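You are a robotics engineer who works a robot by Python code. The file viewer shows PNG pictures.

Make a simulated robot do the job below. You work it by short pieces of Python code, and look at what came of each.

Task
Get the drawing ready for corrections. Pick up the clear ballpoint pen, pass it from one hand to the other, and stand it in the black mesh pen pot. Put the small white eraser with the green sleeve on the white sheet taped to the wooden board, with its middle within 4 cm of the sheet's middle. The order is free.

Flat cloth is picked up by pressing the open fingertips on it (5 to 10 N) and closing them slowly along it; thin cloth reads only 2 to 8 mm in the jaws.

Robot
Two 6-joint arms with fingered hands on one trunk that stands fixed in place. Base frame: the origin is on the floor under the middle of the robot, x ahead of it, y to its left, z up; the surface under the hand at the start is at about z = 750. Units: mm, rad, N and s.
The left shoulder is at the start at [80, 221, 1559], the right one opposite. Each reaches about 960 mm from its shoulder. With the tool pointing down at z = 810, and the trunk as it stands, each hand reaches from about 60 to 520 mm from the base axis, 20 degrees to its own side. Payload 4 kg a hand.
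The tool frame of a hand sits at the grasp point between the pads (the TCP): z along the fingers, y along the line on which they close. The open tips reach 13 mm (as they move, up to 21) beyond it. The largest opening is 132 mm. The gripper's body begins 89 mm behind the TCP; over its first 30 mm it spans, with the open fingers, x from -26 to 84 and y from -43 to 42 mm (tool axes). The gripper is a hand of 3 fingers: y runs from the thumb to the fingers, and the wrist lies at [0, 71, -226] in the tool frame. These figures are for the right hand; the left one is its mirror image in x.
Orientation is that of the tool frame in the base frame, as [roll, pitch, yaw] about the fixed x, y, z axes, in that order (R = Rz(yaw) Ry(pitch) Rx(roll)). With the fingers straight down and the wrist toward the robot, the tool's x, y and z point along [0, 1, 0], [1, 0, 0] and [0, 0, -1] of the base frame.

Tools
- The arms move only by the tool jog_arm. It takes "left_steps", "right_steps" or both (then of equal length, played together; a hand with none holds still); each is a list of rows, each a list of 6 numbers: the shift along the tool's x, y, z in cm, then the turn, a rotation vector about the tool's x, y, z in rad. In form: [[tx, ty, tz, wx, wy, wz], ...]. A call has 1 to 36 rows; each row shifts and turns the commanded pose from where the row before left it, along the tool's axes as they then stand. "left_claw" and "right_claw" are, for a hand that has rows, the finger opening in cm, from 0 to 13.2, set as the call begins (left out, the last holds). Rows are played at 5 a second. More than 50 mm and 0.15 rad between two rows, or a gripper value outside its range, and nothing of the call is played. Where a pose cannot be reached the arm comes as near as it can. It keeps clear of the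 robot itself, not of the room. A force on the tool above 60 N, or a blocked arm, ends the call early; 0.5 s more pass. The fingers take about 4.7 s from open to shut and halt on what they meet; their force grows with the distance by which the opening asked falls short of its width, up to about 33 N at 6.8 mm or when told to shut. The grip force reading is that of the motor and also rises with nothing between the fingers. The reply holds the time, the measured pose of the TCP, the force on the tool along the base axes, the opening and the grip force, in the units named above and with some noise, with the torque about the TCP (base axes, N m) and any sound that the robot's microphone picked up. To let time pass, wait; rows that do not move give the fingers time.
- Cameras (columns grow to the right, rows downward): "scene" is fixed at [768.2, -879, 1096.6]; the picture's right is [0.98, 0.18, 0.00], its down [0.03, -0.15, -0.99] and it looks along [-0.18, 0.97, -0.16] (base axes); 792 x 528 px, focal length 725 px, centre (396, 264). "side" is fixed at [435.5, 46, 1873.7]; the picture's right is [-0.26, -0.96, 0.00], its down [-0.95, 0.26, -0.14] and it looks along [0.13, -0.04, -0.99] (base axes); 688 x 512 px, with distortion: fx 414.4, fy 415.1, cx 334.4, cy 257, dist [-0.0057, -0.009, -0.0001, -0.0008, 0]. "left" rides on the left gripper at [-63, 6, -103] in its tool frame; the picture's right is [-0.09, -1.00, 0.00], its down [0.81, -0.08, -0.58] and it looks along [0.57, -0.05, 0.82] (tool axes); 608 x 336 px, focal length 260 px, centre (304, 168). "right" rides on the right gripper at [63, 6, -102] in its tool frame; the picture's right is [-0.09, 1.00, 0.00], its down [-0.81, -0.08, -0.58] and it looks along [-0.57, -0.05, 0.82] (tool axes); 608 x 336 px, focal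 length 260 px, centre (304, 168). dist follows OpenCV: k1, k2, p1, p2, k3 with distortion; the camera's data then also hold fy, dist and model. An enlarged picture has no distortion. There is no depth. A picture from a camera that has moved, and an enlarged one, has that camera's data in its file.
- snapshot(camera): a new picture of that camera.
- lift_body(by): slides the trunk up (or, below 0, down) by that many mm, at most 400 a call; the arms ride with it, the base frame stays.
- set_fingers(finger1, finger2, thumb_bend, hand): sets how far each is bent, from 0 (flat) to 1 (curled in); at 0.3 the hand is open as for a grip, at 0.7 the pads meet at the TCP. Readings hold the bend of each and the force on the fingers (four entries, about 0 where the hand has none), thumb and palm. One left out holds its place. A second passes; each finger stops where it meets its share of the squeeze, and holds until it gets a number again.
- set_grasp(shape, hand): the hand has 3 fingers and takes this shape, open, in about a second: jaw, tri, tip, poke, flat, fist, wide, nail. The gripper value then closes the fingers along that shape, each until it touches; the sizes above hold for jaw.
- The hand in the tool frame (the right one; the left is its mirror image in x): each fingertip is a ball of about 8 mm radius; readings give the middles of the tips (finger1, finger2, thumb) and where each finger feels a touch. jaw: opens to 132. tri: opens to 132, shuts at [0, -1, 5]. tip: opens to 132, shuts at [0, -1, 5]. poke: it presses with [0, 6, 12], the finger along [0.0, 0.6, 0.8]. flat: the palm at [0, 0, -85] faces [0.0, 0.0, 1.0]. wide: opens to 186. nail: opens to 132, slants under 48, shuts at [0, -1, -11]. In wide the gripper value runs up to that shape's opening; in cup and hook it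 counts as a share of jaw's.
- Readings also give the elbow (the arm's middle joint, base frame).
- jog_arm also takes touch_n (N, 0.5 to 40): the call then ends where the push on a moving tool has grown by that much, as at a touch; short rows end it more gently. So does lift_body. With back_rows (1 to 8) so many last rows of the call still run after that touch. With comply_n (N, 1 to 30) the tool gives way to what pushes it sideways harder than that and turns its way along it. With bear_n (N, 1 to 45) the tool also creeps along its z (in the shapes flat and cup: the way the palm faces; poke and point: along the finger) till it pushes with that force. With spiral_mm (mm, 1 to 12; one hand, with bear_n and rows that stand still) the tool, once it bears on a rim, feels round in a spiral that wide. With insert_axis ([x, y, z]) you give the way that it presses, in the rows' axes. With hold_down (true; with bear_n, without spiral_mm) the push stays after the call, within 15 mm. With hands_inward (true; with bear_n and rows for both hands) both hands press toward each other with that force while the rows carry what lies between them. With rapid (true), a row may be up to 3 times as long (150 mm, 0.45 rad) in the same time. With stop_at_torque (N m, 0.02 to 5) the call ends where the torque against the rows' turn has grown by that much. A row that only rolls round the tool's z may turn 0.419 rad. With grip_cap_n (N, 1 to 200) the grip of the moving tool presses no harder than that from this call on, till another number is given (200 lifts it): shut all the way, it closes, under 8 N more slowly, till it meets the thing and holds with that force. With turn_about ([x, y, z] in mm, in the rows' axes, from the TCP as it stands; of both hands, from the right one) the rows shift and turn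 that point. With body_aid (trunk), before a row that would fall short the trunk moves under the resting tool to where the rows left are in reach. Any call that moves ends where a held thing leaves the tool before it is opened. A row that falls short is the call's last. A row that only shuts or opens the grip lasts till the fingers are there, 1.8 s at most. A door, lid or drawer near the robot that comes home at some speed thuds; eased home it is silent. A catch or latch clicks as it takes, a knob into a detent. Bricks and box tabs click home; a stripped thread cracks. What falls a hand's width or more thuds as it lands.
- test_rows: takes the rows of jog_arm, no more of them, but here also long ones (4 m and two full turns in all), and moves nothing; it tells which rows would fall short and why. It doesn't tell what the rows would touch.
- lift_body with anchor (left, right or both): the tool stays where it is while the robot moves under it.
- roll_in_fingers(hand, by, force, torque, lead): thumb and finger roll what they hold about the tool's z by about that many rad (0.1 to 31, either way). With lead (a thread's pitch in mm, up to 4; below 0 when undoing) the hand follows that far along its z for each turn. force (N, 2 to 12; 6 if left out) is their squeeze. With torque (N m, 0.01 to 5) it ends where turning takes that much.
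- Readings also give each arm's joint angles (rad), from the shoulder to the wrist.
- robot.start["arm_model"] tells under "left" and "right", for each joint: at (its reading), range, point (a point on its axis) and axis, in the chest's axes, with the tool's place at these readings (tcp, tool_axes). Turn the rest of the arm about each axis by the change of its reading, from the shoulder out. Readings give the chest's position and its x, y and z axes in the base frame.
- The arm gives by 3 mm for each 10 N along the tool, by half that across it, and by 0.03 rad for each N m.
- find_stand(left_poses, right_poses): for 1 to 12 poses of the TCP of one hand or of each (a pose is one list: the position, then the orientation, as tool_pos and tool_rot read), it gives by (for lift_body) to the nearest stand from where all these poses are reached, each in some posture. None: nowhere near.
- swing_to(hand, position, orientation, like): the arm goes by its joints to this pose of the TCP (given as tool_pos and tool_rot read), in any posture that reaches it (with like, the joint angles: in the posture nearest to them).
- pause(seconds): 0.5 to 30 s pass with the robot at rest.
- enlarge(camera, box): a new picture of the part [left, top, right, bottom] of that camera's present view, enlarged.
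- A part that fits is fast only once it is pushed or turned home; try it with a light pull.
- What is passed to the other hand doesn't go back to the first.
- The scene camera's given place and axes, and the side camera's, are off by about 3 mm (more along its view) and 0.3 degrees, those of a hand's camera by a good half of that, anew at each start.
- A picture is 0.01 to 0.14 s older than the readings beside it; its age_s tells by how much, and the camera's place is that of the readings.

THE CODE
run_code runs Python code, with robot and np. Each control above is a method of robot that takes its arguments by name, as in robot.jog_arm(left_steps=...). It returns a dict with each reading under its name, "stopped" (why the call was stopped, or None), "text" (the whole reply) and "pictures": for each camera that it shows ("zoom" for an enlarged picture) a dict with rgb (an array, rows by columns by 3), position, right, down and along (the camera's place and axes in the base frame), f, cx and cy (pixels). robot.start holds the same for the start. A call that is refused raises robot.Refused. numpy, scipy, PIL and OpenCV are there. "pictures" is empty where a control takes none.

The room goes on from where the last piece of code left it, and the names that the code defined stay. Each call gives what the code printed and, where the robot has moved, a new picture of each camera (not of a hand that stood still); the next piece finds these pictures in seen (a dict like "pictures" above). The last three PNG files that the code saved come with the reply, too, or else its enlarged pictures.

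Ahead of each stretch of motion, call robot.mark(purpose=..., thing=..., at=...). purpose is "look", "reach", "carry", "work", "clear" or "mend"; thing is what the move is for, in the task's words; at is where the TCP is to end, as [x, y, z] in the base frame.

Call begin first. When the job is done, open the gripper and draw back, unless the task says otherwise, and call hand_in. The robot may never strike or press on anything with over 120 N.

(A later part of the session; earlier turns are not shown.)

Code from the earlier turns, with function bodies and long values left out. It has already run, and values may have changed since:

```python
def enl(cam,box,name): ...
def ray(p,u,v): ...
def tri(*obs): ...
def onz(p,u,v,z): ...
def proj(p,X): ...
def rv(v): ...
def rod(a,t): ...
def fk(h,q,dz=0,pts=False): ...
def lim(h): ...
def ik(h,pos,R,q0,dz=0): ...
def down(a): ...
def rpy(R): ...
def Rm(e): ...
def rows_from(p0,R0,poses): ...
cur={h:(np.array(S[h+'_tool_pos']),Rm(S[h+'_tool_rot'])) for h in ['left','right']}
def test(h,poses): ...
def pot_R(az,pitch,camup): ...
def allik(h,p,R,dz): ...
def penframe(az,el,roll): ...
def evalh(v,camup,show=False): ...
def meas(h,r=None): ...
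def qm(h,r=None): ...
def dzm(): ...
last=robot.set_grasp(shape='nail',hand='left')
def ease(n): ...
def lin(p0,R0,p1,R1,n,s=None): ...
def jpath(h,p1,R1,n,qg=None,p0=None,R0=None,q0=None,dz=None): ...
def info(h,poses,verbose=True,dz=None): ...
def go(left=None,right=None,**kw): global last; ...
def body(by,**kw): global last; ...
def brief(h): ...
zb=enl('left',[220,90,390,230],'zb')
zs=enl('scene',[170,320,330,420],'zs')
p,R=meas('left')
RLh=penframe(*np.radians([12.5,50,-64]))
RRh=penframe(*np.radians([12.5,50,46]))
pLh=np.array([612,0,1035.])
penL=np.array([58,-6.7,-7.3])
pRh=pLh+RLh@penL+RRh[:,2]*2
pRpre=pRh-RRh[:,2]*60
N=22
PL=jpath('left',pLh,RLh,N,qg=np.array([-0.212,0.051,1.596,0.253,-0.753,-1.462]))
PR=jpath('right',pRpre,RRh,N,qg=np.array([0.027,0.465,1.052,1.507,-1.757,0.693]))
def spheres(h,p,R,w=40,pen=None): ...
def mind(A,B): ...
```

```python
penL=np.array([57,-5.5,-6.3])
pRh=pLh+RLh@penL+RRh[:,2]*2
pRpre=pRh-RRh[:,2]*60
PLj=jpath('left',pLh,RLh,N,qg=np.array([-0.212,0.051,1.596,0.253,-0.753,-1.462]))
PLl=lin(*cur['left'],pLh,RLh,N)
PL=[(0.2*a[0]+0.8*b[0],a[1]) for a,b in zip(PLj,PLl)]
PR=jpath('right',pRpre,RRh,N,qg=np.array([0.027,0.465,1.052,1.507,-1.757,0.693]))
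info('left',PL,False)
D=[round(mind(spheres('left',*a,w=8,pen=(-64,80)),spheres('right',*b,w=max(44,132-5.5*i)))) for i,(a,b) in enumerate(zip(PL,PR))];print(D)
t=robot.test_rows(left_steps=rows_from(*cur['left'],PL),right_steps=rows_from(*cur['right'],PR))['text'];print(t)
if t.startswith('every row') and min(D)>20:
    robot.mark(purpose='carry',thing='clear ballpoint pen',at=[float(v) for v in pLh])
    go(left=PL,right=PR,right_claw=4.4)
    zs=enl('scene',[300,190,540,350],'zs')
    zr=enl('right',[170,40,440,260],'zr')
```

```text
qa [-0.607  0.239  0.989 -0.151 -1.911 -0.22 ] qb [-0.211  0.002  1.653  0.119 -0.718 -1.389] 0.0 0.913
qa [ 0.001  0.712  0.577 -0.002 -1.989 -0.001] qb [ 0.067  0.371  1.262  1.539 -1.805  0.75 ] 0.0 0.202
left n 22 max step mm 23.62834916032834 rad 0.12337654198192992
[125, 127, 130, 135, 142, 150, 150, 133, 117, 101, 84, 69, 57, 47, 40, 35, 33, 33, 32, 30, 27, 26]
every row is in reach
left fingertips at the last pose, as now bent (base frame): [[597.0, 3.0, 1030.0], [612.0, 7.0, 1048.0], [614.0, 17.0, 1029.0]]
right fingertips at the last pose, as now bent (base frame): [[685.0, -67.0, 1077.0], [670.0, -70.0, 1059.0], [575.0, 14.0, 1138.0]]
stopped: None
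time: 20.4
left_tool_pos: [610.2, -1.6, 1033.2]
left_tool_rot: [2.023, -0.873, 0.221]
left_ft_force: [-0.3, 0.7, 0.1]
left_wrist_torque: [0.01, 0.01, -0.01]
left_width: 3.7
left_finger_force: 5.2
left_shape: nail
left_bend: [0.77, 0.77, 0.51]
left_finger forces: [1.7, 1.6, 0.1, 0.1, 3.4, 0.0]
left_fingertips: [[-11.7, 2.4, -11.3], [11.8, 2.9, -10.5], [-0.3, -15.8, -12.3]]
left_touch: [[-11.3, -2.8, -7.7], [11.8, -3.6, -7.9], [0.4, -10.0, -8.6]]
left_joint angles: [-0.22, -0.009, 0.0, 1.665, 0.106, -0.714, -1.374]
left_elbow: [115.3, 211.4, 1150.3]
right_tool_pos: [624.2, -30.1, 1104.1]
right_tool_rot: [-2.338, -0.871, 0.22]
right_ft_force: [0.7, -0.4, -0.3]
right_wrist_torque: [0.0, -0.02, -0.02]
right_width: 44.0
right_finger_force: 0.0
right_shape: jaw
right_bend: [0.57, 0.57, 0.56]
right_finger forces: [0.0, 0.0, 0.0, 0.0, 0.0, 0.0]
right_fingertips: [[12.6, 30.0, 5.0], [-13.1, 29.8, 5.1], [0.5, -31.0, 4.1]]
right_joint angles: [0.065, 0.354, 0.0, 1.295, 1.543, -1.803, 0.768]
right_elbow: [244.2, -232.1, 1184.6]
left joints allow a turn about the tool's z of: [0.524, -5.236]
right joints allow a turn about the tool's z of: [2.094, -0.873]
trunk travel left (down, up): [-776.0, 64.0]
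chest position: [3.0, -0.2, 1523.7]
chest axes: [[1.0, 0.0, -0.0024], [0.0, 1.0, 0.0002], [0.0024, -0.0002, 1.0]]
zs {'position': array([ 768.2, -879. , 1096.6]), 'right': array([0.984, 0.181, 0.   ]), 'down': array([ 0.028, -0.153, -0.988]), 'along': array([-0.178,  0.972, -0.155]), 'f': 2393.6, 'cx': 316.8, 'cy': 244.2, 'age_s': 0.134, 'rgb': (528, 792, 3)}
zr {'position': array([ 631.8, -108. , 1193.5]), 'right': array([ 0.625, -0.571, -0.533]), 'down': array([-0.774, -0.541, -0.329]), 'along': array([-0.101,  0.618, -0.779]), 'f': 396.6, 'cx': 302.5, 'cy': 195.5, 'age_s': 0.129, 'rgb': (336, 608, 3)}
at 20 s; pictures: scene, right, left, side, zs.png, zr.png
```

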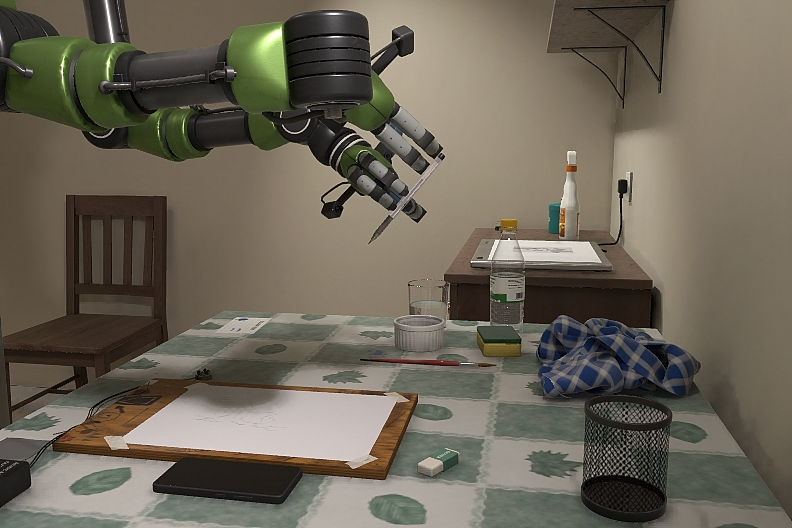

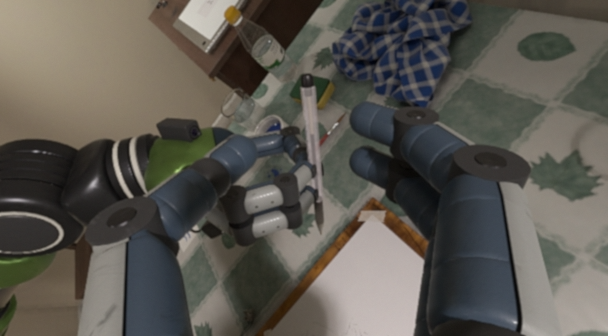

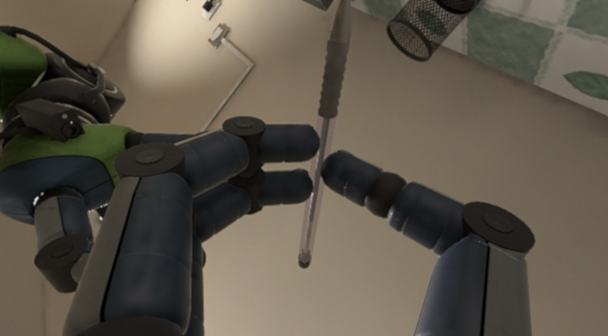

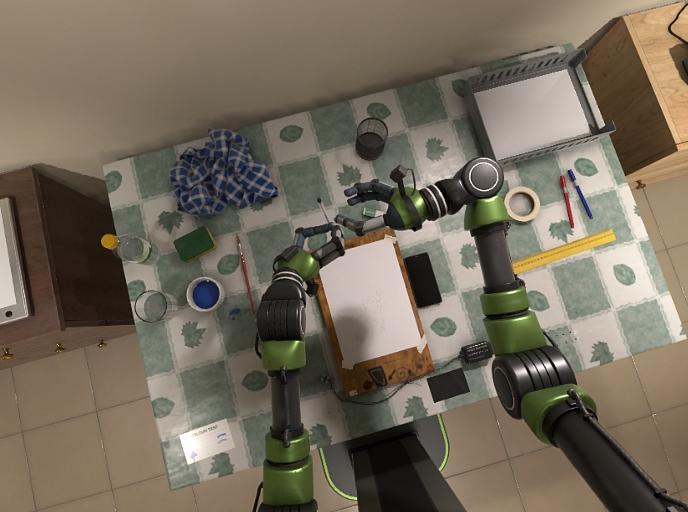

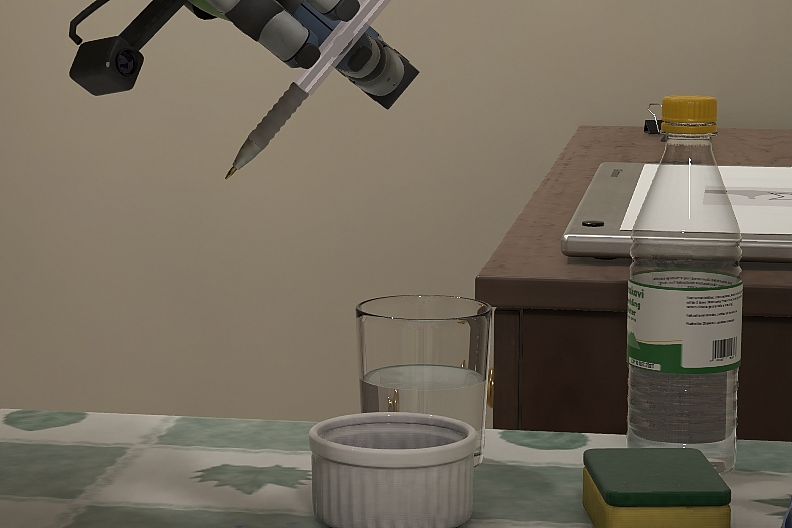

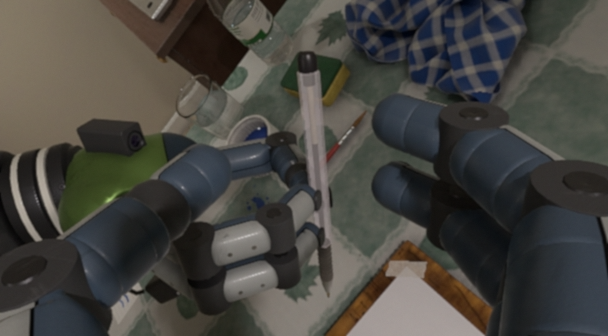

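```python
zs=enl('scene',[350,140,470,255],'zs')
zt=enl('side',[300,180,380,250],'zt')
zr=enl('right',[260,60,370,245],'zr')
pL,RL=meas('left');pR,RR=meas('right')
for x in [78.6,-19.6,-65]:
    X=pL+RL@np.array([x,-5.5,-6.3]);print(x,X,'in R',RR.T@(X-pR),proj(zs,X),proj(zt,X),proj(zr,X),proj(seen['left'],X))
for t in last['right_fingertips']: print(proj(zt,pR+RR@t),proj(zs,pR+RR@t))
```

```text
zs {'position': array([ 768.2, -879. , 1096.6]), 'right': array([0.984, 0.181, 0.   ]), 'down': array([ 0.028, -0.153, -0.988]), 'along': array([-0.178,  0.972, -0.155]), 'f': 3330.2, 'cx': 331.7, 'cy': 569.3, 'age_s': 0.134, 'rgb': (528, 792, 3)}
zt {'position': array([ 435.5,   46. , 1873.7]), 'right': array([-0.264, -0.964,  0.   ]), 'down': array([-0.955,  0.262, -0.14 ]), 'along': array([ 0.135, -0.037, -0.99 ]), 'f': 3021.0, 'cx': 303.0, 'cy': 560.3, 'age_s': 0.131, 'rgb': (510, 688, 3)}
zr {'position': array([ 631.8, -108. , 1193.5]), 'right': array([ 0.625, -0.571, -0.533]), 'down': array([-0.774, -0.541, -0.329]), 'along': array([-0.101,  0.618, -0.779]), 'f': 471.6, 'cx': 284.0, 'cy': 196.2, 'age_s': 0.129, 'rgb': (336, 608, 3)}
78.6 [ 659.346   17.713 1092.018] in R [19.569  3.171 57.222] [537.097  62.553] [183.304 140.574] [282.804  24.957] [299.192 265.983]
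-19.6 [ 597.784    3.882 1016.771] in R [-78.631   3.356  57.313] [301.871 344.017] [295.069 400.26 ] [304.561 249.893] [320.097 116.491]
-65 [569.323  -2.513 981.983] in R [-124.031    3.441   57.355] [194.745 472.2  ] [341.156 507.343] [311.116 317.66 ] [340.272 -27.777]
[400.767  94.754] [490.157  41.207]
[426.724 168.722] [423.594 120.205]
[336.982 286.218] [317.457 -33.823]
at 20 s; pictures: zs.png, zt.png, zr.png
```

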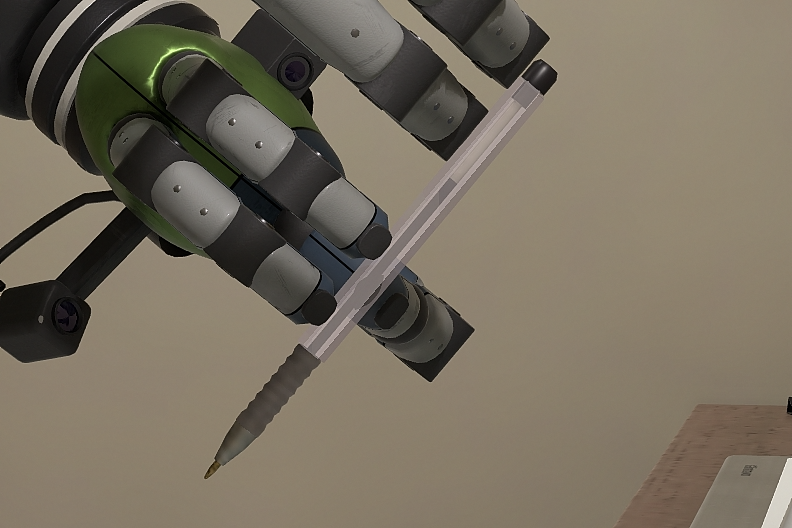

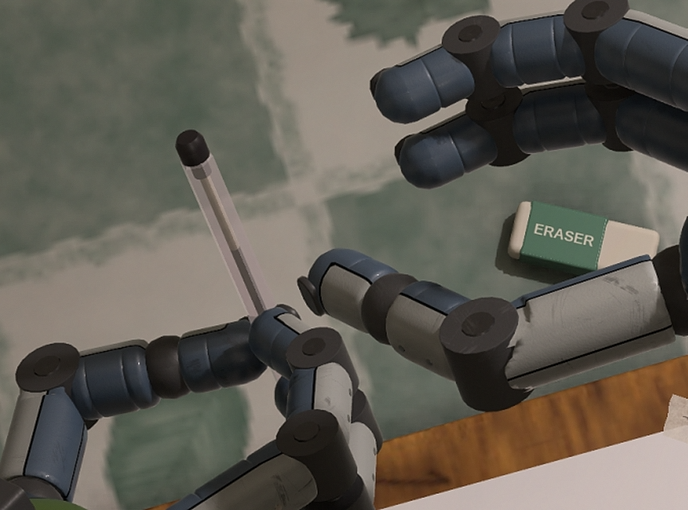

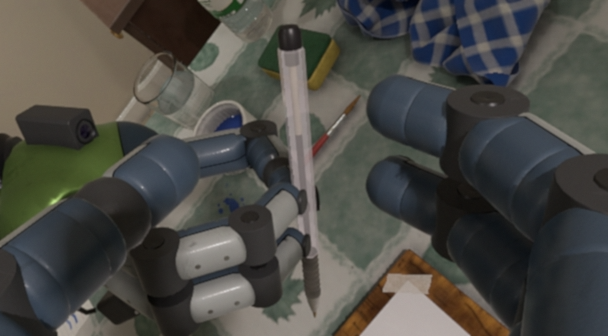

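```python
for nm,o in [('end all',((zr,289,31),(zs,545,66),(zt,189,140),(seen['left'],304,263))),('end r+s',((zr,289,31),(zs,545,66))),('end r+side',((zr,289,31),(zt,189,140))),('end r+l',((zr,289,31),(seen['left'],304,263))),('grip',((zr,311,255),(zs,308,354),(seen['left'],327,117))),('tip',((zr,315,317),(zs,206,478)))]:
    X,e=tri(*o);print(nm,X,e,'R',RR.T@(X-pR),'L',RL.T@(X-pL))
for t in last['right_fingertips']: print(proj(zr,pR+RR@t))
```

```text
end all [ 660.444   16.989 1089.776] [1.2, 1.8, 1.2, 1.4] R [18.442  5.37  58.028] L [77.468 -7.01  -4.513]
end r+s [ 660.409   15.835 1090.639] [1.4, 1.4] R [18.917  5.588 56.685] L [77.945 -5.825 -3.846]
end r+side [ 659.441   16.097 1089.831] [0.2, 0.2] R [17.728  5.15  56.911] L [76.756 -5.885 -4.337]
end r+l [ 659.645   18.342 1088.203] [0.2, 0.2] R [16.926  4.795 59.55 ] L [75.952 -8.241 -5.578]
grip [ 599.229    3.089 1014.337] [2.3, 0.4, 2.1] R [-79.696   5.921  58.274] L [-20.671  -7.282  -4.222]
tip [571.671  -3.234 980.773] [0.9, 0.9] R [-123.582    6.021   58.153] L [-64.557  -7.137  -4.151]
[396.34  103.582]
[391.674 190.748]
[159.958 168.924]
at 20 s; pictures: none, as the robot has not moved
```

```python
tg=cur['right'][0]+RR@np.array([-3,5.5,54.7])
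robot.mark(purpose='reach',thing='clear ballpoint pen',at=[float(v) for v in pR+RR@np.array([-3,5.5,54.7])])
go(right=lin(*cur['right'],tg,cur['right'][1],7),right_claw=2.6)
zs=enl('scene',[380,125,480,225],'zs')
zt=enl('side',[300,180,360,240],'zt')
zr=enl('right',[230,60,390,245],'zr')
pL,RL=meas('left');pR,RR=meas('right')
for x in [78,-20,-65]:
    X=pL+RL@np.array([x,-7,-4.5]);print(x,X,'in R',RR.T@(X-pR),proj(zs,X),proj(zt,X),proj(zr,X))
```

```text
stopped: None
time: 22.1
left_tool_pos: [610.1, -1.4, 1033.2]
left_tool_rot: [2.023, -0.873, 0.221]
left_ft_force: [-0.5, -0.1, 0.6]
left_wrist_torque: [0.0, -0.02, 0.0]
left_width: 3.7
left_finger_force: 5.1
left_shape: nail
left_bend: [0.77, 0.77, 0.51]
left_finger forces: [1.7, 1.7, 0.1, 0.0, 3.4, 0.1]
left_fingertips: [[-11.7, 2.4, -11.3], [11.8, 2.9, -10.5], [-0.3, -15.8, -12.3]]
left_touch: [[-10.7, -3.5, -7.5], [12.4, -3.2, -8.3], [-0.4, -10.0, -8.8]]
left_joint angles: [-0.22, -0.01, 0.0, 1.665, 0.106, -0.714, -1.374]
left_elbow: [112.9, 214.1, 1146.6]
right_tool_pos: [646.5, 11.1, 1075.6]
right_tool_rot: [-2.338, -0.871, 0.22]
right_ft_force: [0.4, 0.4, 0.3]
right_wrist_torque: [-0.03, 0.03, 0.0]
right_width: 26.3
right_finger_force: 0.1
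right_shape: jaw
right_bend: [0.62, 0.62, 0.62]
right_finger forces: [0.0, 0.0, 0.0, 0.0, 0.0, 0.0]
right_fingertips: [[12.3, 20.8, 4.4], [-12.6, 21.3, 5.1], [0.2, -21.7, 4.2]]
right_joint angles: [-0.014, 0.431, 0.0, 1.094, 1.518, -1.721, 0.646]
right_elbow: [268.0, -216.6, 1200.2]
right joints allow a turn about the tool's z of: [2.094, -3.84]
trunk travel left (down, up): [-776.0, 64.0]
chest position: [3.1, -0.0, 1523.7]
chest axes: [[1.0, 0.0, -0.0025], [0.0, 1.0, 0.0001], [0.0025, -0.0001, 1.0]]
zs {'position': array([ 768.2, -879. , 1096.6]), 'right': array([0.984, 0.181, 0.   ]), 'down': array([ 0.028, -0.153, -0.988]), 'along': array([-0.178,  0.972, -0.155]), 'f': 3829.8, 'cx': 216.5, 'cy': 733.9, 'age_s': 0.12, 'rgb': (528, 792, 3)}
zt {'position': array([ 435.5,   46. , 1873.7]), 'right': array([-0.264, -0.964,  0.   ]), 'down': array([-0.955,  0.262, -0.14 ]), 'along': array([ 0.135, -0.037, -0.99 ]), 'f': 3523.8, 'cx': 380.9, 'cy': 653.5, 'age_s': 0.118, 'rgb': (510, 688, 3)}
zr {'position': array([ 654.6,  -67.4, 1165.8]), 'right': array([ 0.626, -0.569, -0.534]), 'down': array([-0.773, -0.542, -0.33 ]), 'along': array([-0.102,  0.619, -0.778]), 'f': 471.6, 'cx': 293.1, 'cy': 196.2, 'age_s': 0.116, 'rgb': (336, 608, 3)}
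78 [ 660.678   17.247 1090.186] in R [20.933 -0.421  3.629] [458.087 159.11 ] [242.055 160.171] [276.312  87.045]
-20 [ 599.241    3.444 1015.093] in R [-77.066  -0.236   3.72 ] [187.94  482.211] [371.818 462.097] [308.8   349.206]
-65 [571.031  -2.894 980.611] in R [-122.066   -0.151    3.762] [ 65.739 628.366] [425.002 585.842] [317.371 418.367]
at 22 s; pictures: scene, right, side, zs.png, zt.png, zr.png
```

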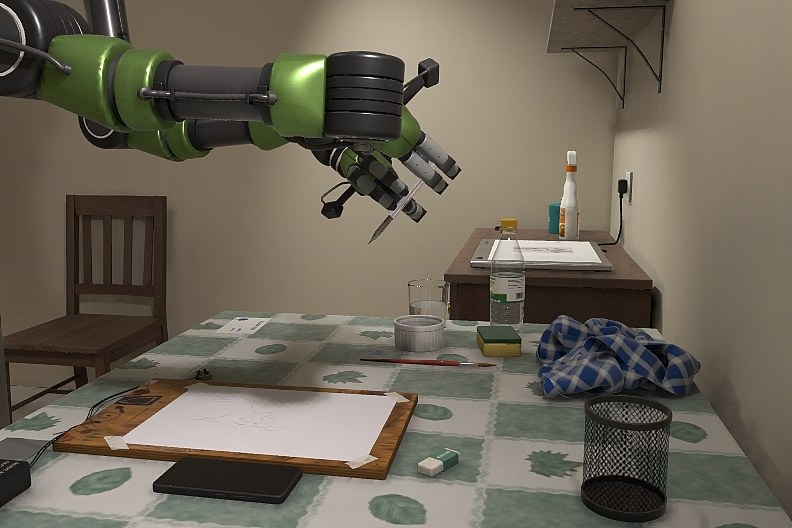

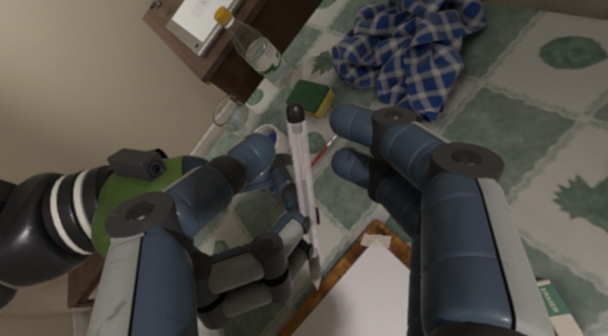

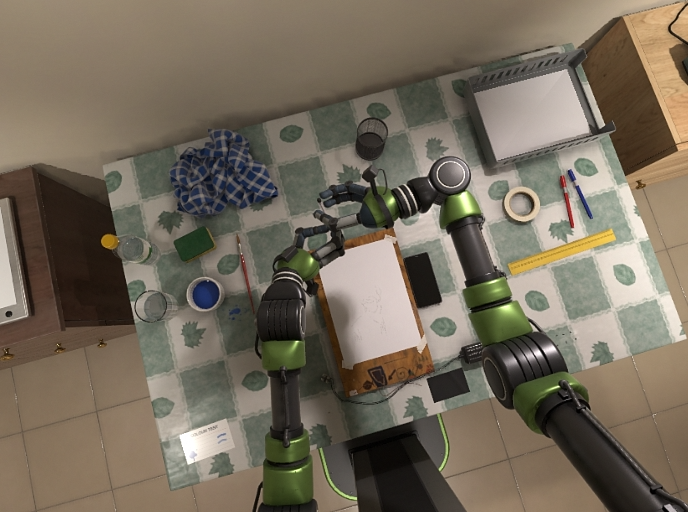

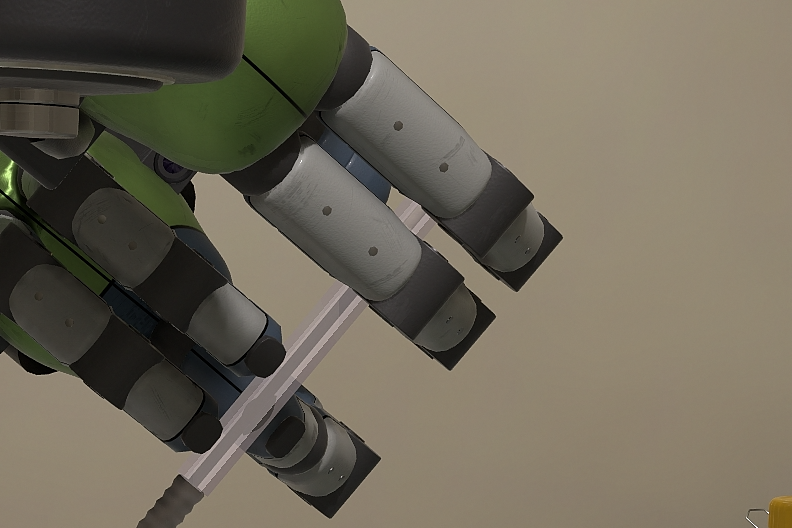

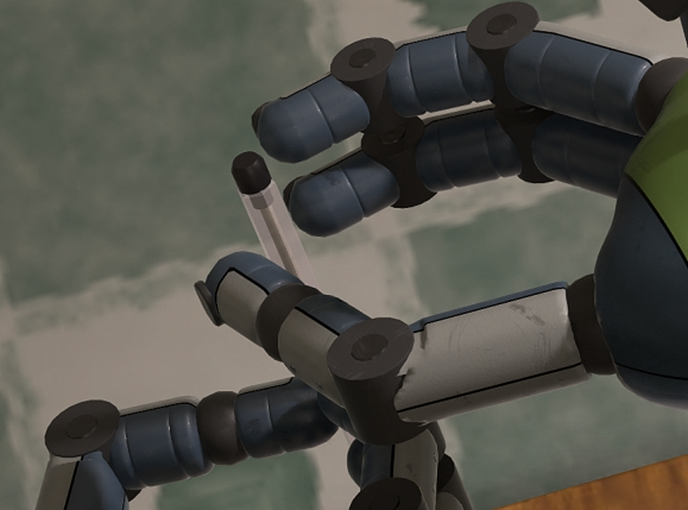

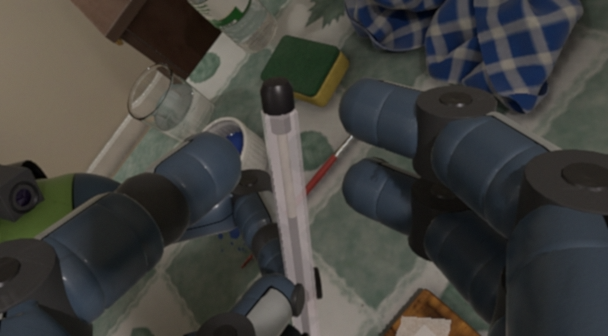

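```python
go(right=[cur['right']]*2,right_claw=0,grip_cap_n=7)
zt=enl('side',[300,180,360,240],'zt')
zr=enl('right',[230,60,390,245],'zr')
```

```text
stopped: None
time: 23.7
left_tool_pos: [610.2, -1.5, 1033.2]
left_tool_rot: [2.025, -0.875, 0.219]
left_ft_force: [0.3, -0.6, 0.5]
left_mean force: [-0.07, -0.02, -0.25]
left_wrist_torque: [0.02, 0.01, 0.0]
left_width: 3.2
left_finger_force: 4.4
left_shape: nail
left_bend: [0.77, 0.76, 0.51]
left_finger forces: [1.6, 1.9, 0.0, 0.0, 3.1, 0.1]
left_fingertips: [[-11.7, 2.4, -11.3], [11.8, 2.9, -10.5], [0.0, -15.6, -13.0]]
left_touch: [[-11.4, -2.9, -8.1], [13.9, -2.9, -7.5], [0.3, -10.5, -8.0]]
left_joint angles: [-0.22, -0.009, 0.0, 1.665, 0.105, -0.714, -1.374]
left_elbow: [111.8, 213.2, 1148.2]
right_tool_pos: [645.6, 9.9, 1073.9]
right_tool_rot: [-2.338, -0.871, 0.22]
right_ft_force: [-0.4, 0.4, 0.6]
right_mean force: [0.03, 0.0, -0.19]
right_wrist_torque: [0.0, 0.0, 0.01]
right_width: 3.5
right_finger_force: 7.0
right_shape: jaw
right_bend: [0.69, 0.69, 0.68]
right_finger forces: [3.5, 3.5, 0.1, 0.0, 7.2, 0.0]
right_fingertips: [[12.1, 9.0, 5.4], [-12.0, 9.0, 4.3], [-0.4, -12.3, 4.1]]
right_touch: [[11.7, 4.0, 3.7], [-11.1, 3.0, 4.7], [-0.5, -4.7, 3.3]]
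right_joint angles: [-0.014, 0.431, 0.0, 1.094, 1.518, -1.719, 0.644]
right_elbow: [268.0, -216.6, 1200.2]
right joints allow a turn about the tool's z of: [2.094, -3.84]
trunk travel left (down, up): [-776.0, 64.0]
chest position: [3.1, -0.1, 1523.7]
chest axes: [[1.0, 0.0, -0.0025], [0.0, 1.0, 0.0001], [0.0025, -0.0001, 1.0]]
zt {'position': array([ 435.5,   46. , 1873.7]), 'right': array([-0.264, -0.964,  0.   ]), 'down': array([-0.955,  0.262, -0.14 ]), 'along': array([ 0.135, -0.037, -0.99 ]), 'f': 3523.8, 'cx': 380.9, 'cy': 653.5, 'age_s': 0.121, 'rgb': (510, 688, 3)}
zr {'position': array([ 654.5,  -67.1, 1165.3]), 'right': array([ 0.625, -0.569, -0.534]), 'down': array([-0.774, -0.541, -0.329]), 'along': array([-0.102,  0.619, -0.779]), 'f': 471.6, 'cx': 293.1, 'cy': 196.2, 'age_s': 0.119, 'rgb': (336, 608, 3)}
at 24 s; pictures: scene, right, side, zt.png, zr.png
```

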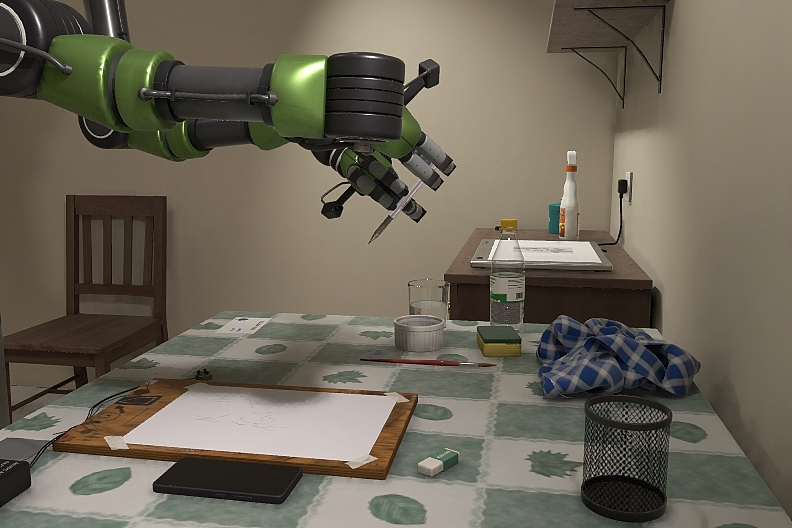

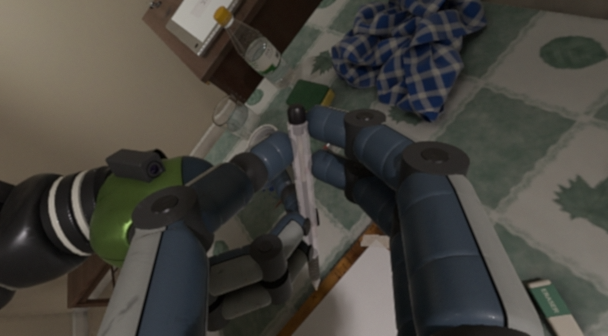

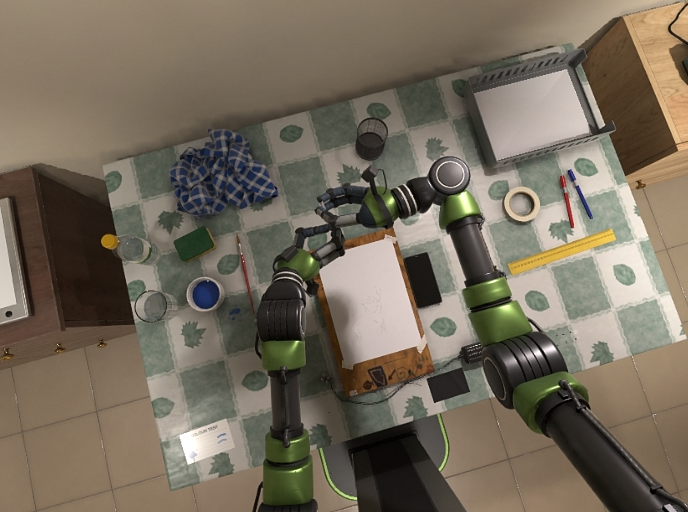

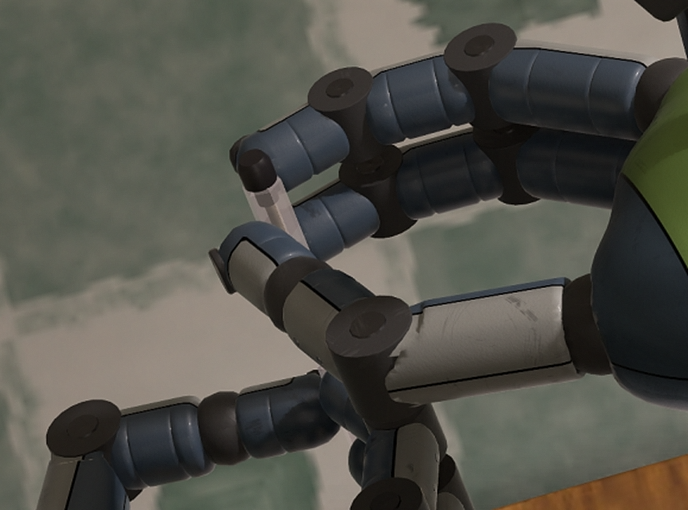

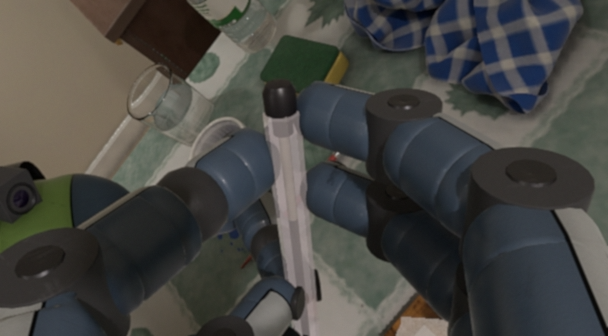

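```python
def bez(pts,t):
    pts=[np.array(p,float) for p in pts]
    while len(pts)>1: pts=[a+(b-a)*t for a,b in zip(pts[:-1],pts[1:])]
    return pts[0]
p,R=cur['left'];park=np.array([520,220,1190.])
PL=[(bez([p,p-R[:,2]*110,park],t),R) for t in ease(13)]
info('left',PL);t=test('left',PL);print(t)
if t.startswith('every'):
    robot.mark(purpose='clear',thing='clear ballpoint pen',at=[520,220,1190])
    last=robot.jog_arm(left_steps=[[0]*6],left_claw=3.0);brief('left');brief('right')
    if last['left_width']>22 and last['right_finger_force']>4:
        go(left=PL,left_claw=9)
        zr=enl('right',[230,60,390,330],'zr')
        zs=enl('scene',[350,140,470,255],'zs')
```

```text
left n 13 max step mm 34.72444313806087 rad 0.0
[ 610.    3. 1036.] [ 0.52 -0.8  -0.28] [-0.21 -0.    1.66  0.13 -0.72 -1.4 ] 0.0 0.9
[ 605.   11. 1039.] [ 0.52 -0.8  -0.28] [-0.19 -0.02  1.69  0.15 -0.73 -1.42] 0.0 0.88
[ 597.   24. 1045.] [ 0.52 -0.8  -0.28] [-0.16 -0.05  1.73  0.18 -0.76 -1.46] 0.0 0.83
[ 588.   41. 1053.] [ 0.52 -0.8  -0.28] [-0.11 -0.08  1.79  0.22 -0.79 -1.52] 0.0 0.77
[ 577.   62. 1065.] [ 0.52 -0.8  -0.28] [-0.05 -0.11  1.86  0.28 -0.84 -1.58] 0.0 0.71
[ 566.   86. 1080.] [ 0.52 -0.8  -0.28] [ 0.02 -0.14  1.93  0.34 -0.9  -1.65] 0.0 0.64
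[ 555.  112. 1099.] [ 0.52 -0.8  -0.28] [ 0.1  -0.16  2.    0.4  -0.98 -1.72] 0.0 0.57
[ 545.  139. 1119.] [ 0.52 -0.8  -0.28] [ 0.19 -0.16  2.07  0.46 -1.07 -1.78] 0.0 0.5
[ 536.  164. 1140.] [ 0.52 -0.8  -0.28] [ 0.27 -0.15  2.12  0.51 -1.16 -1.83] 0.0 0.44
[ 529.  186. 1159.] [ 0.52 -0.8  -0.28] [ 0.35 -0.14  2.16  0.55 -1.25 -1.86] 0.0 0.4
[ 524.  204. 1175.] [ 0.52 -0.8  -0.28] [ 0.41 -0.12  2.19  0.58 -1.32 -1.88] 0.0 0.37
[ 521.  216. 1186.] [ 0.52 -0.8  -0.28] [ 0.45 -0.1   2.21  0.6  -1.37 -1.89] 0.0 0.36
[ 520.  220. 1190.] [ 0.52 -0.8  -0.28] [ 0.46 -0.09  2.21  0.61 -1.38 -1.89] 0.0 0.35
every row is in reach
left fingertips at the last pose, as now bent (base frame): [[505.0, 223.0, 1185.0], [520.0, 227.0, 1203.0], [522.0, 237.0, 1184.0]]
left None {'tool_pos': [610.1, -1.4, 1033.2], 'tool_rot': [2.023, -0.873, 0.221], 'ft_force': [-0.6, -0.2, 0.0], 'mean force': [-0.01, 0.04, 0.08], 'wrist_torque': [0.02, -0.04, 0.03], 'width': 29.9, 'finger_force': 0.2, 'bend': [0.66, 0.66, 0.48], 'finger forces': [0.0, 0.1, 0.0, 0.0, 0.0, 0.1], 'fingertips': [[-12.0, 22.8, -11.2], [12.3, 22.7, -10.5], [0.0, -23.6, -11.6]], 'joint angles': [-0.22, -0.01, 0.0, 1.665, 0.106, -0.714, -1.374]}
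right None {'tool_pos': [645.6, 9.8, 1073.9], 'tool_rot': [-2.338, -0.871, 0.22], 'ft_force': [0.1, 0.4, -0.7], 'mean force': [0.01, -0.02, 0.2], 'wrist_torque': [0.0, 0.0, 0.01], 'width': 3.4, 'finger_force': 7.1, 'bend': [0.69, 0.69, 0.68], 'finger forces': [3.7, 3.6, 0.0, 0.0, 7.2, 0.1], 'fingertips': [[12.4, 9.6, 5.9], [-11.9, 9.7, 5.2], [0.4, -11.1, 3.6]], 'touch': [[11.0, 4.0, 4.0], [-12.4, 4.0, 4.5], [0.0, -5.0, 2.9]], 'joint angles': [-0.014, 0.431, 0.0, 1.094, 1.518, -1.719, 0.644]}
stopped: None
time: 28.9
left_tool_pos: [518.9, 218.0, 1188.3]
left_tool_rot: [2.023, -0.874, 0.222]
left_ft_force: [-0.8, 0.3, 0.3]
left_wrist_torque: [0.0, -0.01, 0.0]
left_width: 89.9
left_finger_force: 0.0
left_shape: nail
left_bend: [0.43, 0.43, 0.43]
left_finger forces: [0.0, 0.0, 0.0, 0.0, 0.0, 0.1]
left_fingertips: [[-12.6, 53.0, 5.7], [12.1, 53.1, 5.3], [0.8, -53.8, 4.4]]
left_joint angles: [0.459, -0.106, 0.0, 2.229, 0.609, -1.377, -1.887]
left_elbow: [78.4, 219.7, 1144.5]
right_tool_pos: [645.5, 10.2, 1073.9]
right_tool_rot: [-2.338, -0.871, 0.22]
right_ft_force: [-0.1, -0.5, 0.0]
right_wrist_torque: [0.01, 0.0, 0.02]
right_width: 4.4
right_finger_force: 7.2
right_shape: jaw
right_bend: [0.69, 0.69, 0.68]
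right_finger forces: [3.6, 3.9, 0.0, 0.0, 7.1, 0.1]
right_fingertips: [[11.9, 10.1, 4.8], [-11.8, 9.5, 5.4], [0.4, -11.1, 3.6]]
right_touch: [[11.9, 4.4, 3.3], [-12.3, 4.2, 4.0], [-0.2, -4.8, 3.5]]
right_joint angles: [-0.014, 0.431, 0.0, 1.093, 1.518, -1.719, 0.644]
right_elbow: [268.0, -216.6, 1200.2]
left joints allow a turn about the tool's z of: [0.873, -0.873]
trunk travel left (down, up): [-776.0, 64.0]
chest position: [3.0, -0.5, 1524.0]
chest axes: [[1.0, 0.0, -0.0023], [0.0, 1.0, -0.0003], [0.0023, 0.0003, 1.0]]
zr {'position': array([ 655.1,  -68.4, 1165.7]), 'right': array([ 0.626, -0.569, -0.534]), 'down': array([-0.773, -0.542, -0.33 ]), 'along': array([-0.102,  0.619, -0.779]), 'f': 323.2, 'cx': 296.5, 'cy': 134.4, 'age_s': 0.112, 'rgb': (336, 608, 3)}
zs {'position': array([ 768.2, -879. , 1096.6]), 'right': array([0.984, 0.181, 0.   ]), 'down': array([ 0.028, -0.153, -0.988]), 'along': array([-0.178,  0.972, -0.155]), 'f': 3330.2, 'cx': 331.7, 'cy': 569.3, 'age_s': 0.116, 'rgb': (528, 792, 3)}
at 29 s; pictures: scene, left, side, zr.png, zs.png
```

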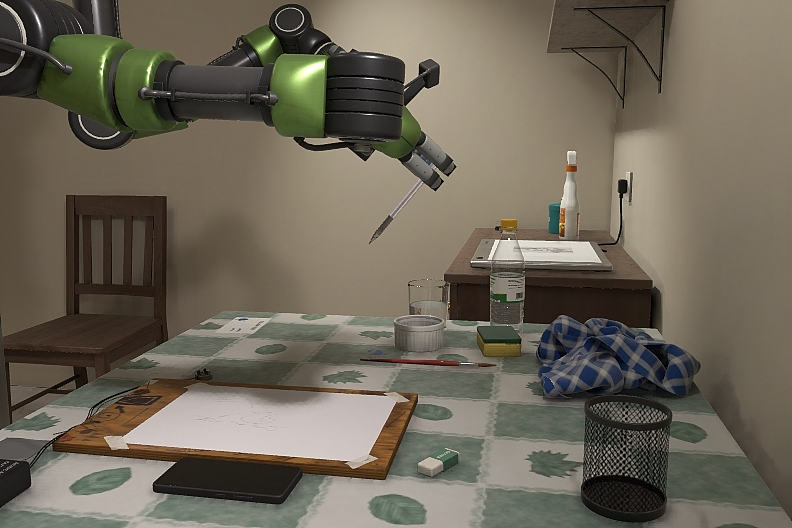

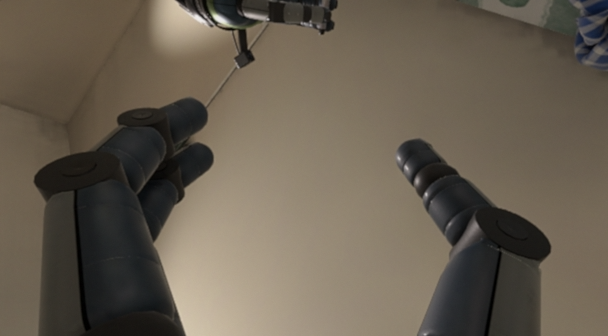

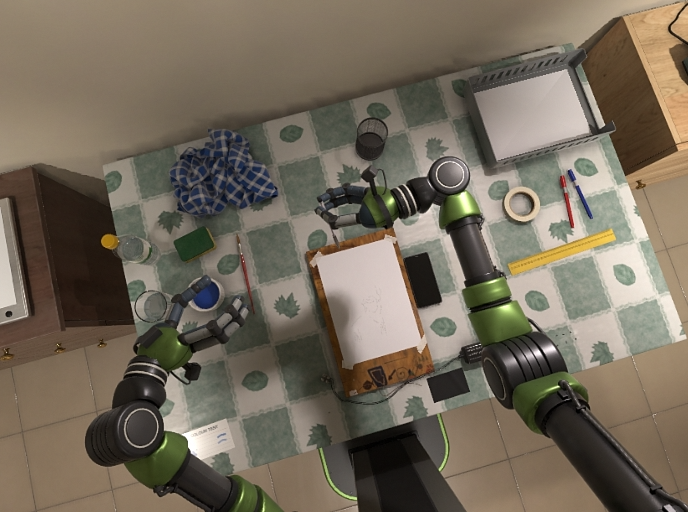

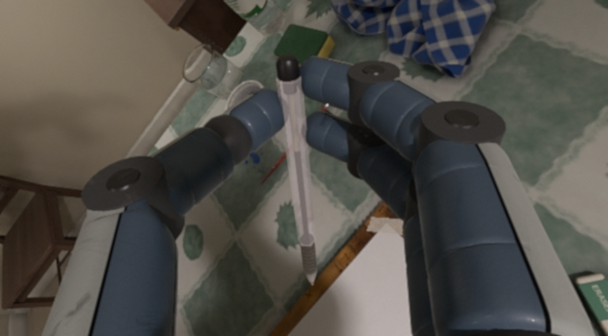

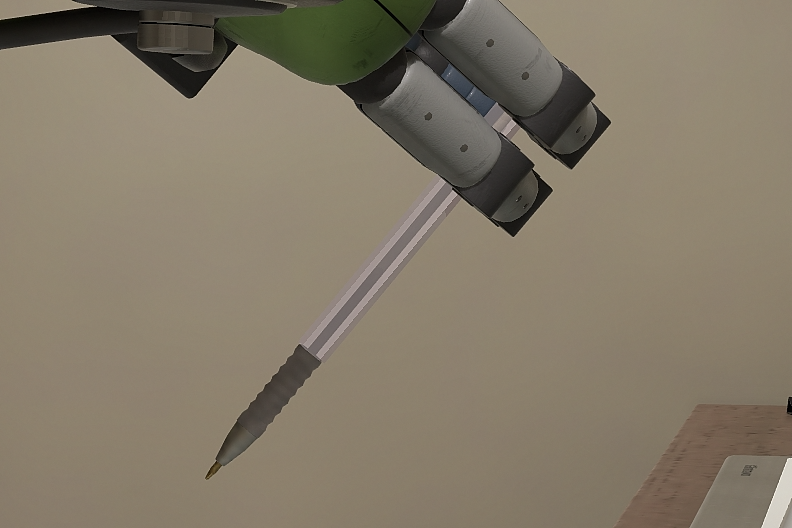

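```python
pR,RR=meas('right')
X,e=tri((zr,311,286),(zs,207,478));tipR=RR.T@(X-pR);print(tipR,e)
q=qm('right')
for dz in np.linspace(-35,-270,6):
    q,e,m=ik('right',pR,RR,q,dz);print(dz,q,round(m,2),fk('right',q,dz,True)[2][2])
Rp=pot_R(0,12,True)
for z in [995,940,872]:
    q,e,m=ik('right',np.array([880,-176,z]),Rp,q,-270);print(z,q,round(e,4),round(m,2),fk('right',q,-270,True)[2][2],fk('right',q,-270,True)[2][4])
for c,r in spheres('left',*meas('left'),w=90): print(c-[0,0,235],r)
```

```text
[-119.23    -0.317    4.325] [1.0, 1.0]
-35.0 [-0.013  0.441  1.07   1.517 -1.722  0.631] 0.28 [ 273.691 -218.125 1200.223]
-82.0 [-0.013  0.426  1.231  1.539 -1.728  0.779] 0.28 [ 268.831 -218.187 1150.344]
-129.0 [-0.013  0.432  1.358  1.561 -1.731  0.914] 0.28 [ 270.78  -218.162 1104.487]
-176.0 [-0.013  0.455  1.461  1.581 -1.731  1.041] 0.28 [ 278.167 -218.068 1061.962]
-223.0 [-0.013  0.493  1.543  1.6   -1.729  1.162] 0.28 [ 290.079 -217.916 1022.68 ]
-270.0 [-0.013  0.544  1.605  1.618 -1.724  1.277] 0.28 [ 305.708 -217.717  986.82 ]
995 [ 0.045  0.588  1.224  1.121 -0.849  0.619] 0.0 1.16 [ 318.552 -231.374  997.103] [ 659.345 -246.718 1041.919]
940 [ 0.045  0.578  1.08   1.254 -0.791  0.424] 0.0 1.05 [ 315.711 -231.245  994.785] [ 659.343 -246.716  986.916]
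872 [ 0.045  0.614  0.818  1.484 -0.746  0.105] 0.0 0.78 [ 326.18  -231.714 1003.561] [ 659.338 -246.711  918.914]
[490.961 183.342 982.493] 22
[552.089 244.622 921.303] 12
[ 454.911  213.696 1006.327] 26
[535.646 294.631 925.511] 16
[458.534 310.417 985.548] 48
[ 415.246  340.164 1015.403] 42
[ 359.323  358.575 1057.66 ] 62
[422.459 287.599 937.051] 28
at 29 s; pictures: none, as the robot has not moved
```

```python
robot.mark(purpose='carry',thing='clear ballpoint pen',at=[880,-176,875])
body(-235,anchor='right');brief('right');brief('left')
cur['right']=meas('right');cur['left']=meas('left')
PR=jpath('right',[880,-176,998],Rp,16,qg=np.array([0.045,0.588,1.224,1.121,-0.849,0.619]))
PRl=lin(*cur['right'],[880,-176,998],Rp,16)
info('right',PR);info('right',PRl)
print([np.round(p+R@tipR) for p,R in PRl]);print(test('right',PRl+[([880,-176,868],Rp)]))
```

```text
body None [2.8, 0.0, 1289.4] [519.2, 217.7, 954.5] [646.8, 11.2, 1075.5]
right None {'tool_pos': [646.8, 11.2, 1075.5], 'tool_rot': [-2.338, -0.871, 0.22], 'ft_force': [0.1, 0.6, -0.5], 'wrist_torque': [-0.01, -0.02, -0.02], 'width': 4.4, 'finger_force': 6.8, 'bend': [0.69, 0.7, 0.68], 'finger forces': [3.1, 4.4, 0.1, 0.0, 6.9, 0.0], 'fingertips': [[11.9, 10.1, 4.8], [-11.8, 9.5, 5.4], [-0.6, -11.6, 4.2]], 'touch': [[11.8, 4.2, 4.3], [-11.5, 3.1, 3.4], [0.1, -4.2, 3.2]], 'joint angles': [-0.014, 0.539, 0.0, 1.623, 1.618, -1.721, 1.292]}
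left None {'tool_pos': [519.2, 217.7, 954.5], 'tool_rot': [2.023, -0.874, 0.222], 'ft_force': [-0.9, -0.7, -0.5], 'wrist_torque': [0.0, -0.02, 0.03], 'width': 89.9, 'finger_force': 0.1, 'bend': [0.43, 0.43, 0.43], 'finger forces': [0.0, 0.0, 0.0, 0.0, 0.0, 0.1], 'fingertips': [[-12.6, 53.0, 5.7], [12.1, 53.1, 5.3], [0.8, -53.8, 4.4]], 'joint angles': [0.457, -0.103, 0.0, 2.227, 0.607, -1.377, -1.887]}
qa [-0.015  0.547  1.6    1.617 -1.723  1.275] qb [ 0.045  0.588  1.228  1.117 -0.851  0.624] 0.0 1.156
right n 16 max step mm 31.71583410686719 rad 0.11031927410535272
[ 650.   11. 1075.] [ 0.37  0.82 -0.44] [-0.01  0.55  1.6   1.61 -1.71  1.27] 0.0 0.29
[ 660.    9. 1073.] [ 0.4   0.8  -0.44] [-0.01  0.55  1.58  1.6  -1.69  1.25] 0.0 0.32
[ 674.    5. 1071.] [ 0.45  0.79 -0.43] [-0.01  0.55  1.57  1.57 -1.65  1.22] 0.0 0.36
[ 694.   -1. 1067.] [ 0.51  0.76 -0.42] [-0.01  0.55  1.54  1.54 -1.59  1.18] 0.0 0.42
[ 717.  -10. 1061.] [ 0.57  0.71 -0.4 ] [-0.    0.56  1.52  1.5  -1.52  1.13] 0.0 0.48
[ 742.  -22. 1054.] [ 0.65  0.65 -0.39] [ 0.    0.56  1.48  1.46 -1.45  1.07] 0.0 0.56
[ 767.  -37. 1046.] [ 0.72  0.58 -0.37] [ 0.01  0.56  1.45  1.41 -1.37  1.01] 0.0 0.64
[ 791.  -56. 1038.] [ 0.79  0.5  -0.36] [ 0.02  0.57  1.41  1.37 -1.29  0.95] 0.0 0.72
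[ 814.  -76. 1029.] [ 0.85  0.41 -0.34] [ 0.02  0.57  1.38  1.32 -1.2   0.89] 0.0 0.8
[ 833.  -97. 1021.] [ 0.89  0.32 -0.32] [ 0.03  0.58  1.34  1.27 -1.12  0.83] 0.0 0.88
[ 848. -118. 1014.] [ 0.93  0.23 -0.29] [ 0.03  0.58  1.31  1.23 -1.05  0.77] 0.0 0.96
[ 861. -137. 1008.] [ 0.95  0.15 -0.27] [ 0.04  0.58  1.28  1.19 -0.98  0.72] 0.0 1.02
[ 870. -153. 1004.] [ 0.97  0.09 -0.24] [ 0.04  0.58  1.26  1.16 -0.93  0.68] 0.0 1.08
[ 875. -166. 1000.] [ 0.97  0.04 -0.23] [ 0.04  0.59  1.24  1.14 -0.89  0.65] 0.0 1.12
[ 879. -173.  999.] [ 0.98  0.01 -0.21] [ 0.04  0.59  1.23  1.12 -0.86  0.63] 0.0 1.15
[ 880. -176.  998.] [ 0.98  0.   -0.21] [ 0.04  0.59  1.23  1.12 -0.85  0.62] 0.0 1.16
right n 16 max step mm 29.47214855808862 rad 0.1062707708493106
[ 649.    9. 1075.] [ 0.37  0.81 -0.45] [-0.01  0.55  1.6   1.61 -1.72  1.27] 0.0 0.29
[ 656.    4. 1072.] [ 0.4   0.8  -0.45] [-0.    0.54  1.6   1.59 -1.71  1.25] 0.0 0.3
[ 667.   -5. 1069.] [ 0.45  0.77 -0.45] [ 0.01  0.54  1.6   1.55 -1.69  1.22] 0.0 0.32
[ 682.  -17. 1064.] [ 0.51  0.74 -0.45] [ 0.02  0.54  1.6   1.51 -1.66  1.19] 0.0 0.35
[ 700.  -31. 1058.] [ 0.57  0.69 -0.45] [ 0.03  0.53  1.6   1.46 -1.61  1.14] 0.0 0.39
[ 720.  -47. 1051.] [ 0.65  0.63 -0.44] [ 0.04  0.53  1.59  1.4  -1.56  1.09] 0.0 0.45
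[ 741.  -65. 1044.] [ 0.72  0.55 -0.42] [ 0.05  0.52  1.57  1.34 -1.49  1.04] 0.0 0.51
[ 763.  -82. 1037.] [ 0.78  0.47 -0.4 ] [ 0.06  0.52  1.55  1.28 -1.41  0.98] 0.0 0.59
[ 786. -100. 1029.] [ 0.84  0.39 -0.37] [ 0.06  0.52  1.51  1.23 -1.33  0.92] 0.0 0.68
[ 807. -117. 1022.] [ 0.89  0.3  -0.34] [ 0.06  0.53  1.47  1.18 -1.23  0.86] 0.0 0.77
[ 827. -133. 1016.] [ 0.92  0.22 -0.31] [ 0.06  0.53  1.42  1.15 -1.14  0.8 ] 0.0 0.87
[ 845. -148. 1010.] [ 0.95  0.15 -0.28] [ 0.05  0.55  1.37  1.13 -1.05  0.75] 0.0 0.96
[ 859. -159. 1005.] [ 0.96  0.09 -0.25] [ 0.05  0.56  1.32  1.12 -0.97  0.7 ] 0.0 1.04
[ 871. -168. 1001.] [ 0.97  0.04 -0.23] [ 0.05  0.57  1.27  1.11 -0.91  0.66] 0.0 1.1
[ 878. -174.  999.] [ 0.98  0.01 -0.21] [ 0.05  0.58  1.24  1.12 -0.87  0.63] 0.0 1.14
[ 880. -176.  998.] [ 0.98  0.   -0.21] [ 0.04  0.59  1.23  1.12 -0.85  0.62] 0.0 1.16
[array([576.,  -3., 981.]), array([584.,  -8., 978.]), array([597., -15., 973.]), array([614., -25., 966.]), array([635., -36., 958.]), array([659., -50., 948.]), array([686., -65., 939.]), array([713., -81., 929.]), array([741., -98., 919.]), array([ 768., -115.,  910.]), array([ 793., -131.,  901.]), array([ 815., -145.,  894.]), array([ 834., -158.,  888.]), array([ 848., -167.,  884.]), array([ 856., -174.,  881.]), array([ 859., -176.,  880.])]
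every row is in reach
right fingertips at the last pose, as now bent (base frame): [[887.0, -187.0, 879.0], [882.0, -186.0, 855.0], [884.0, -165.0, 867.0]]
at 33 s; pictures: scene, left, side
```

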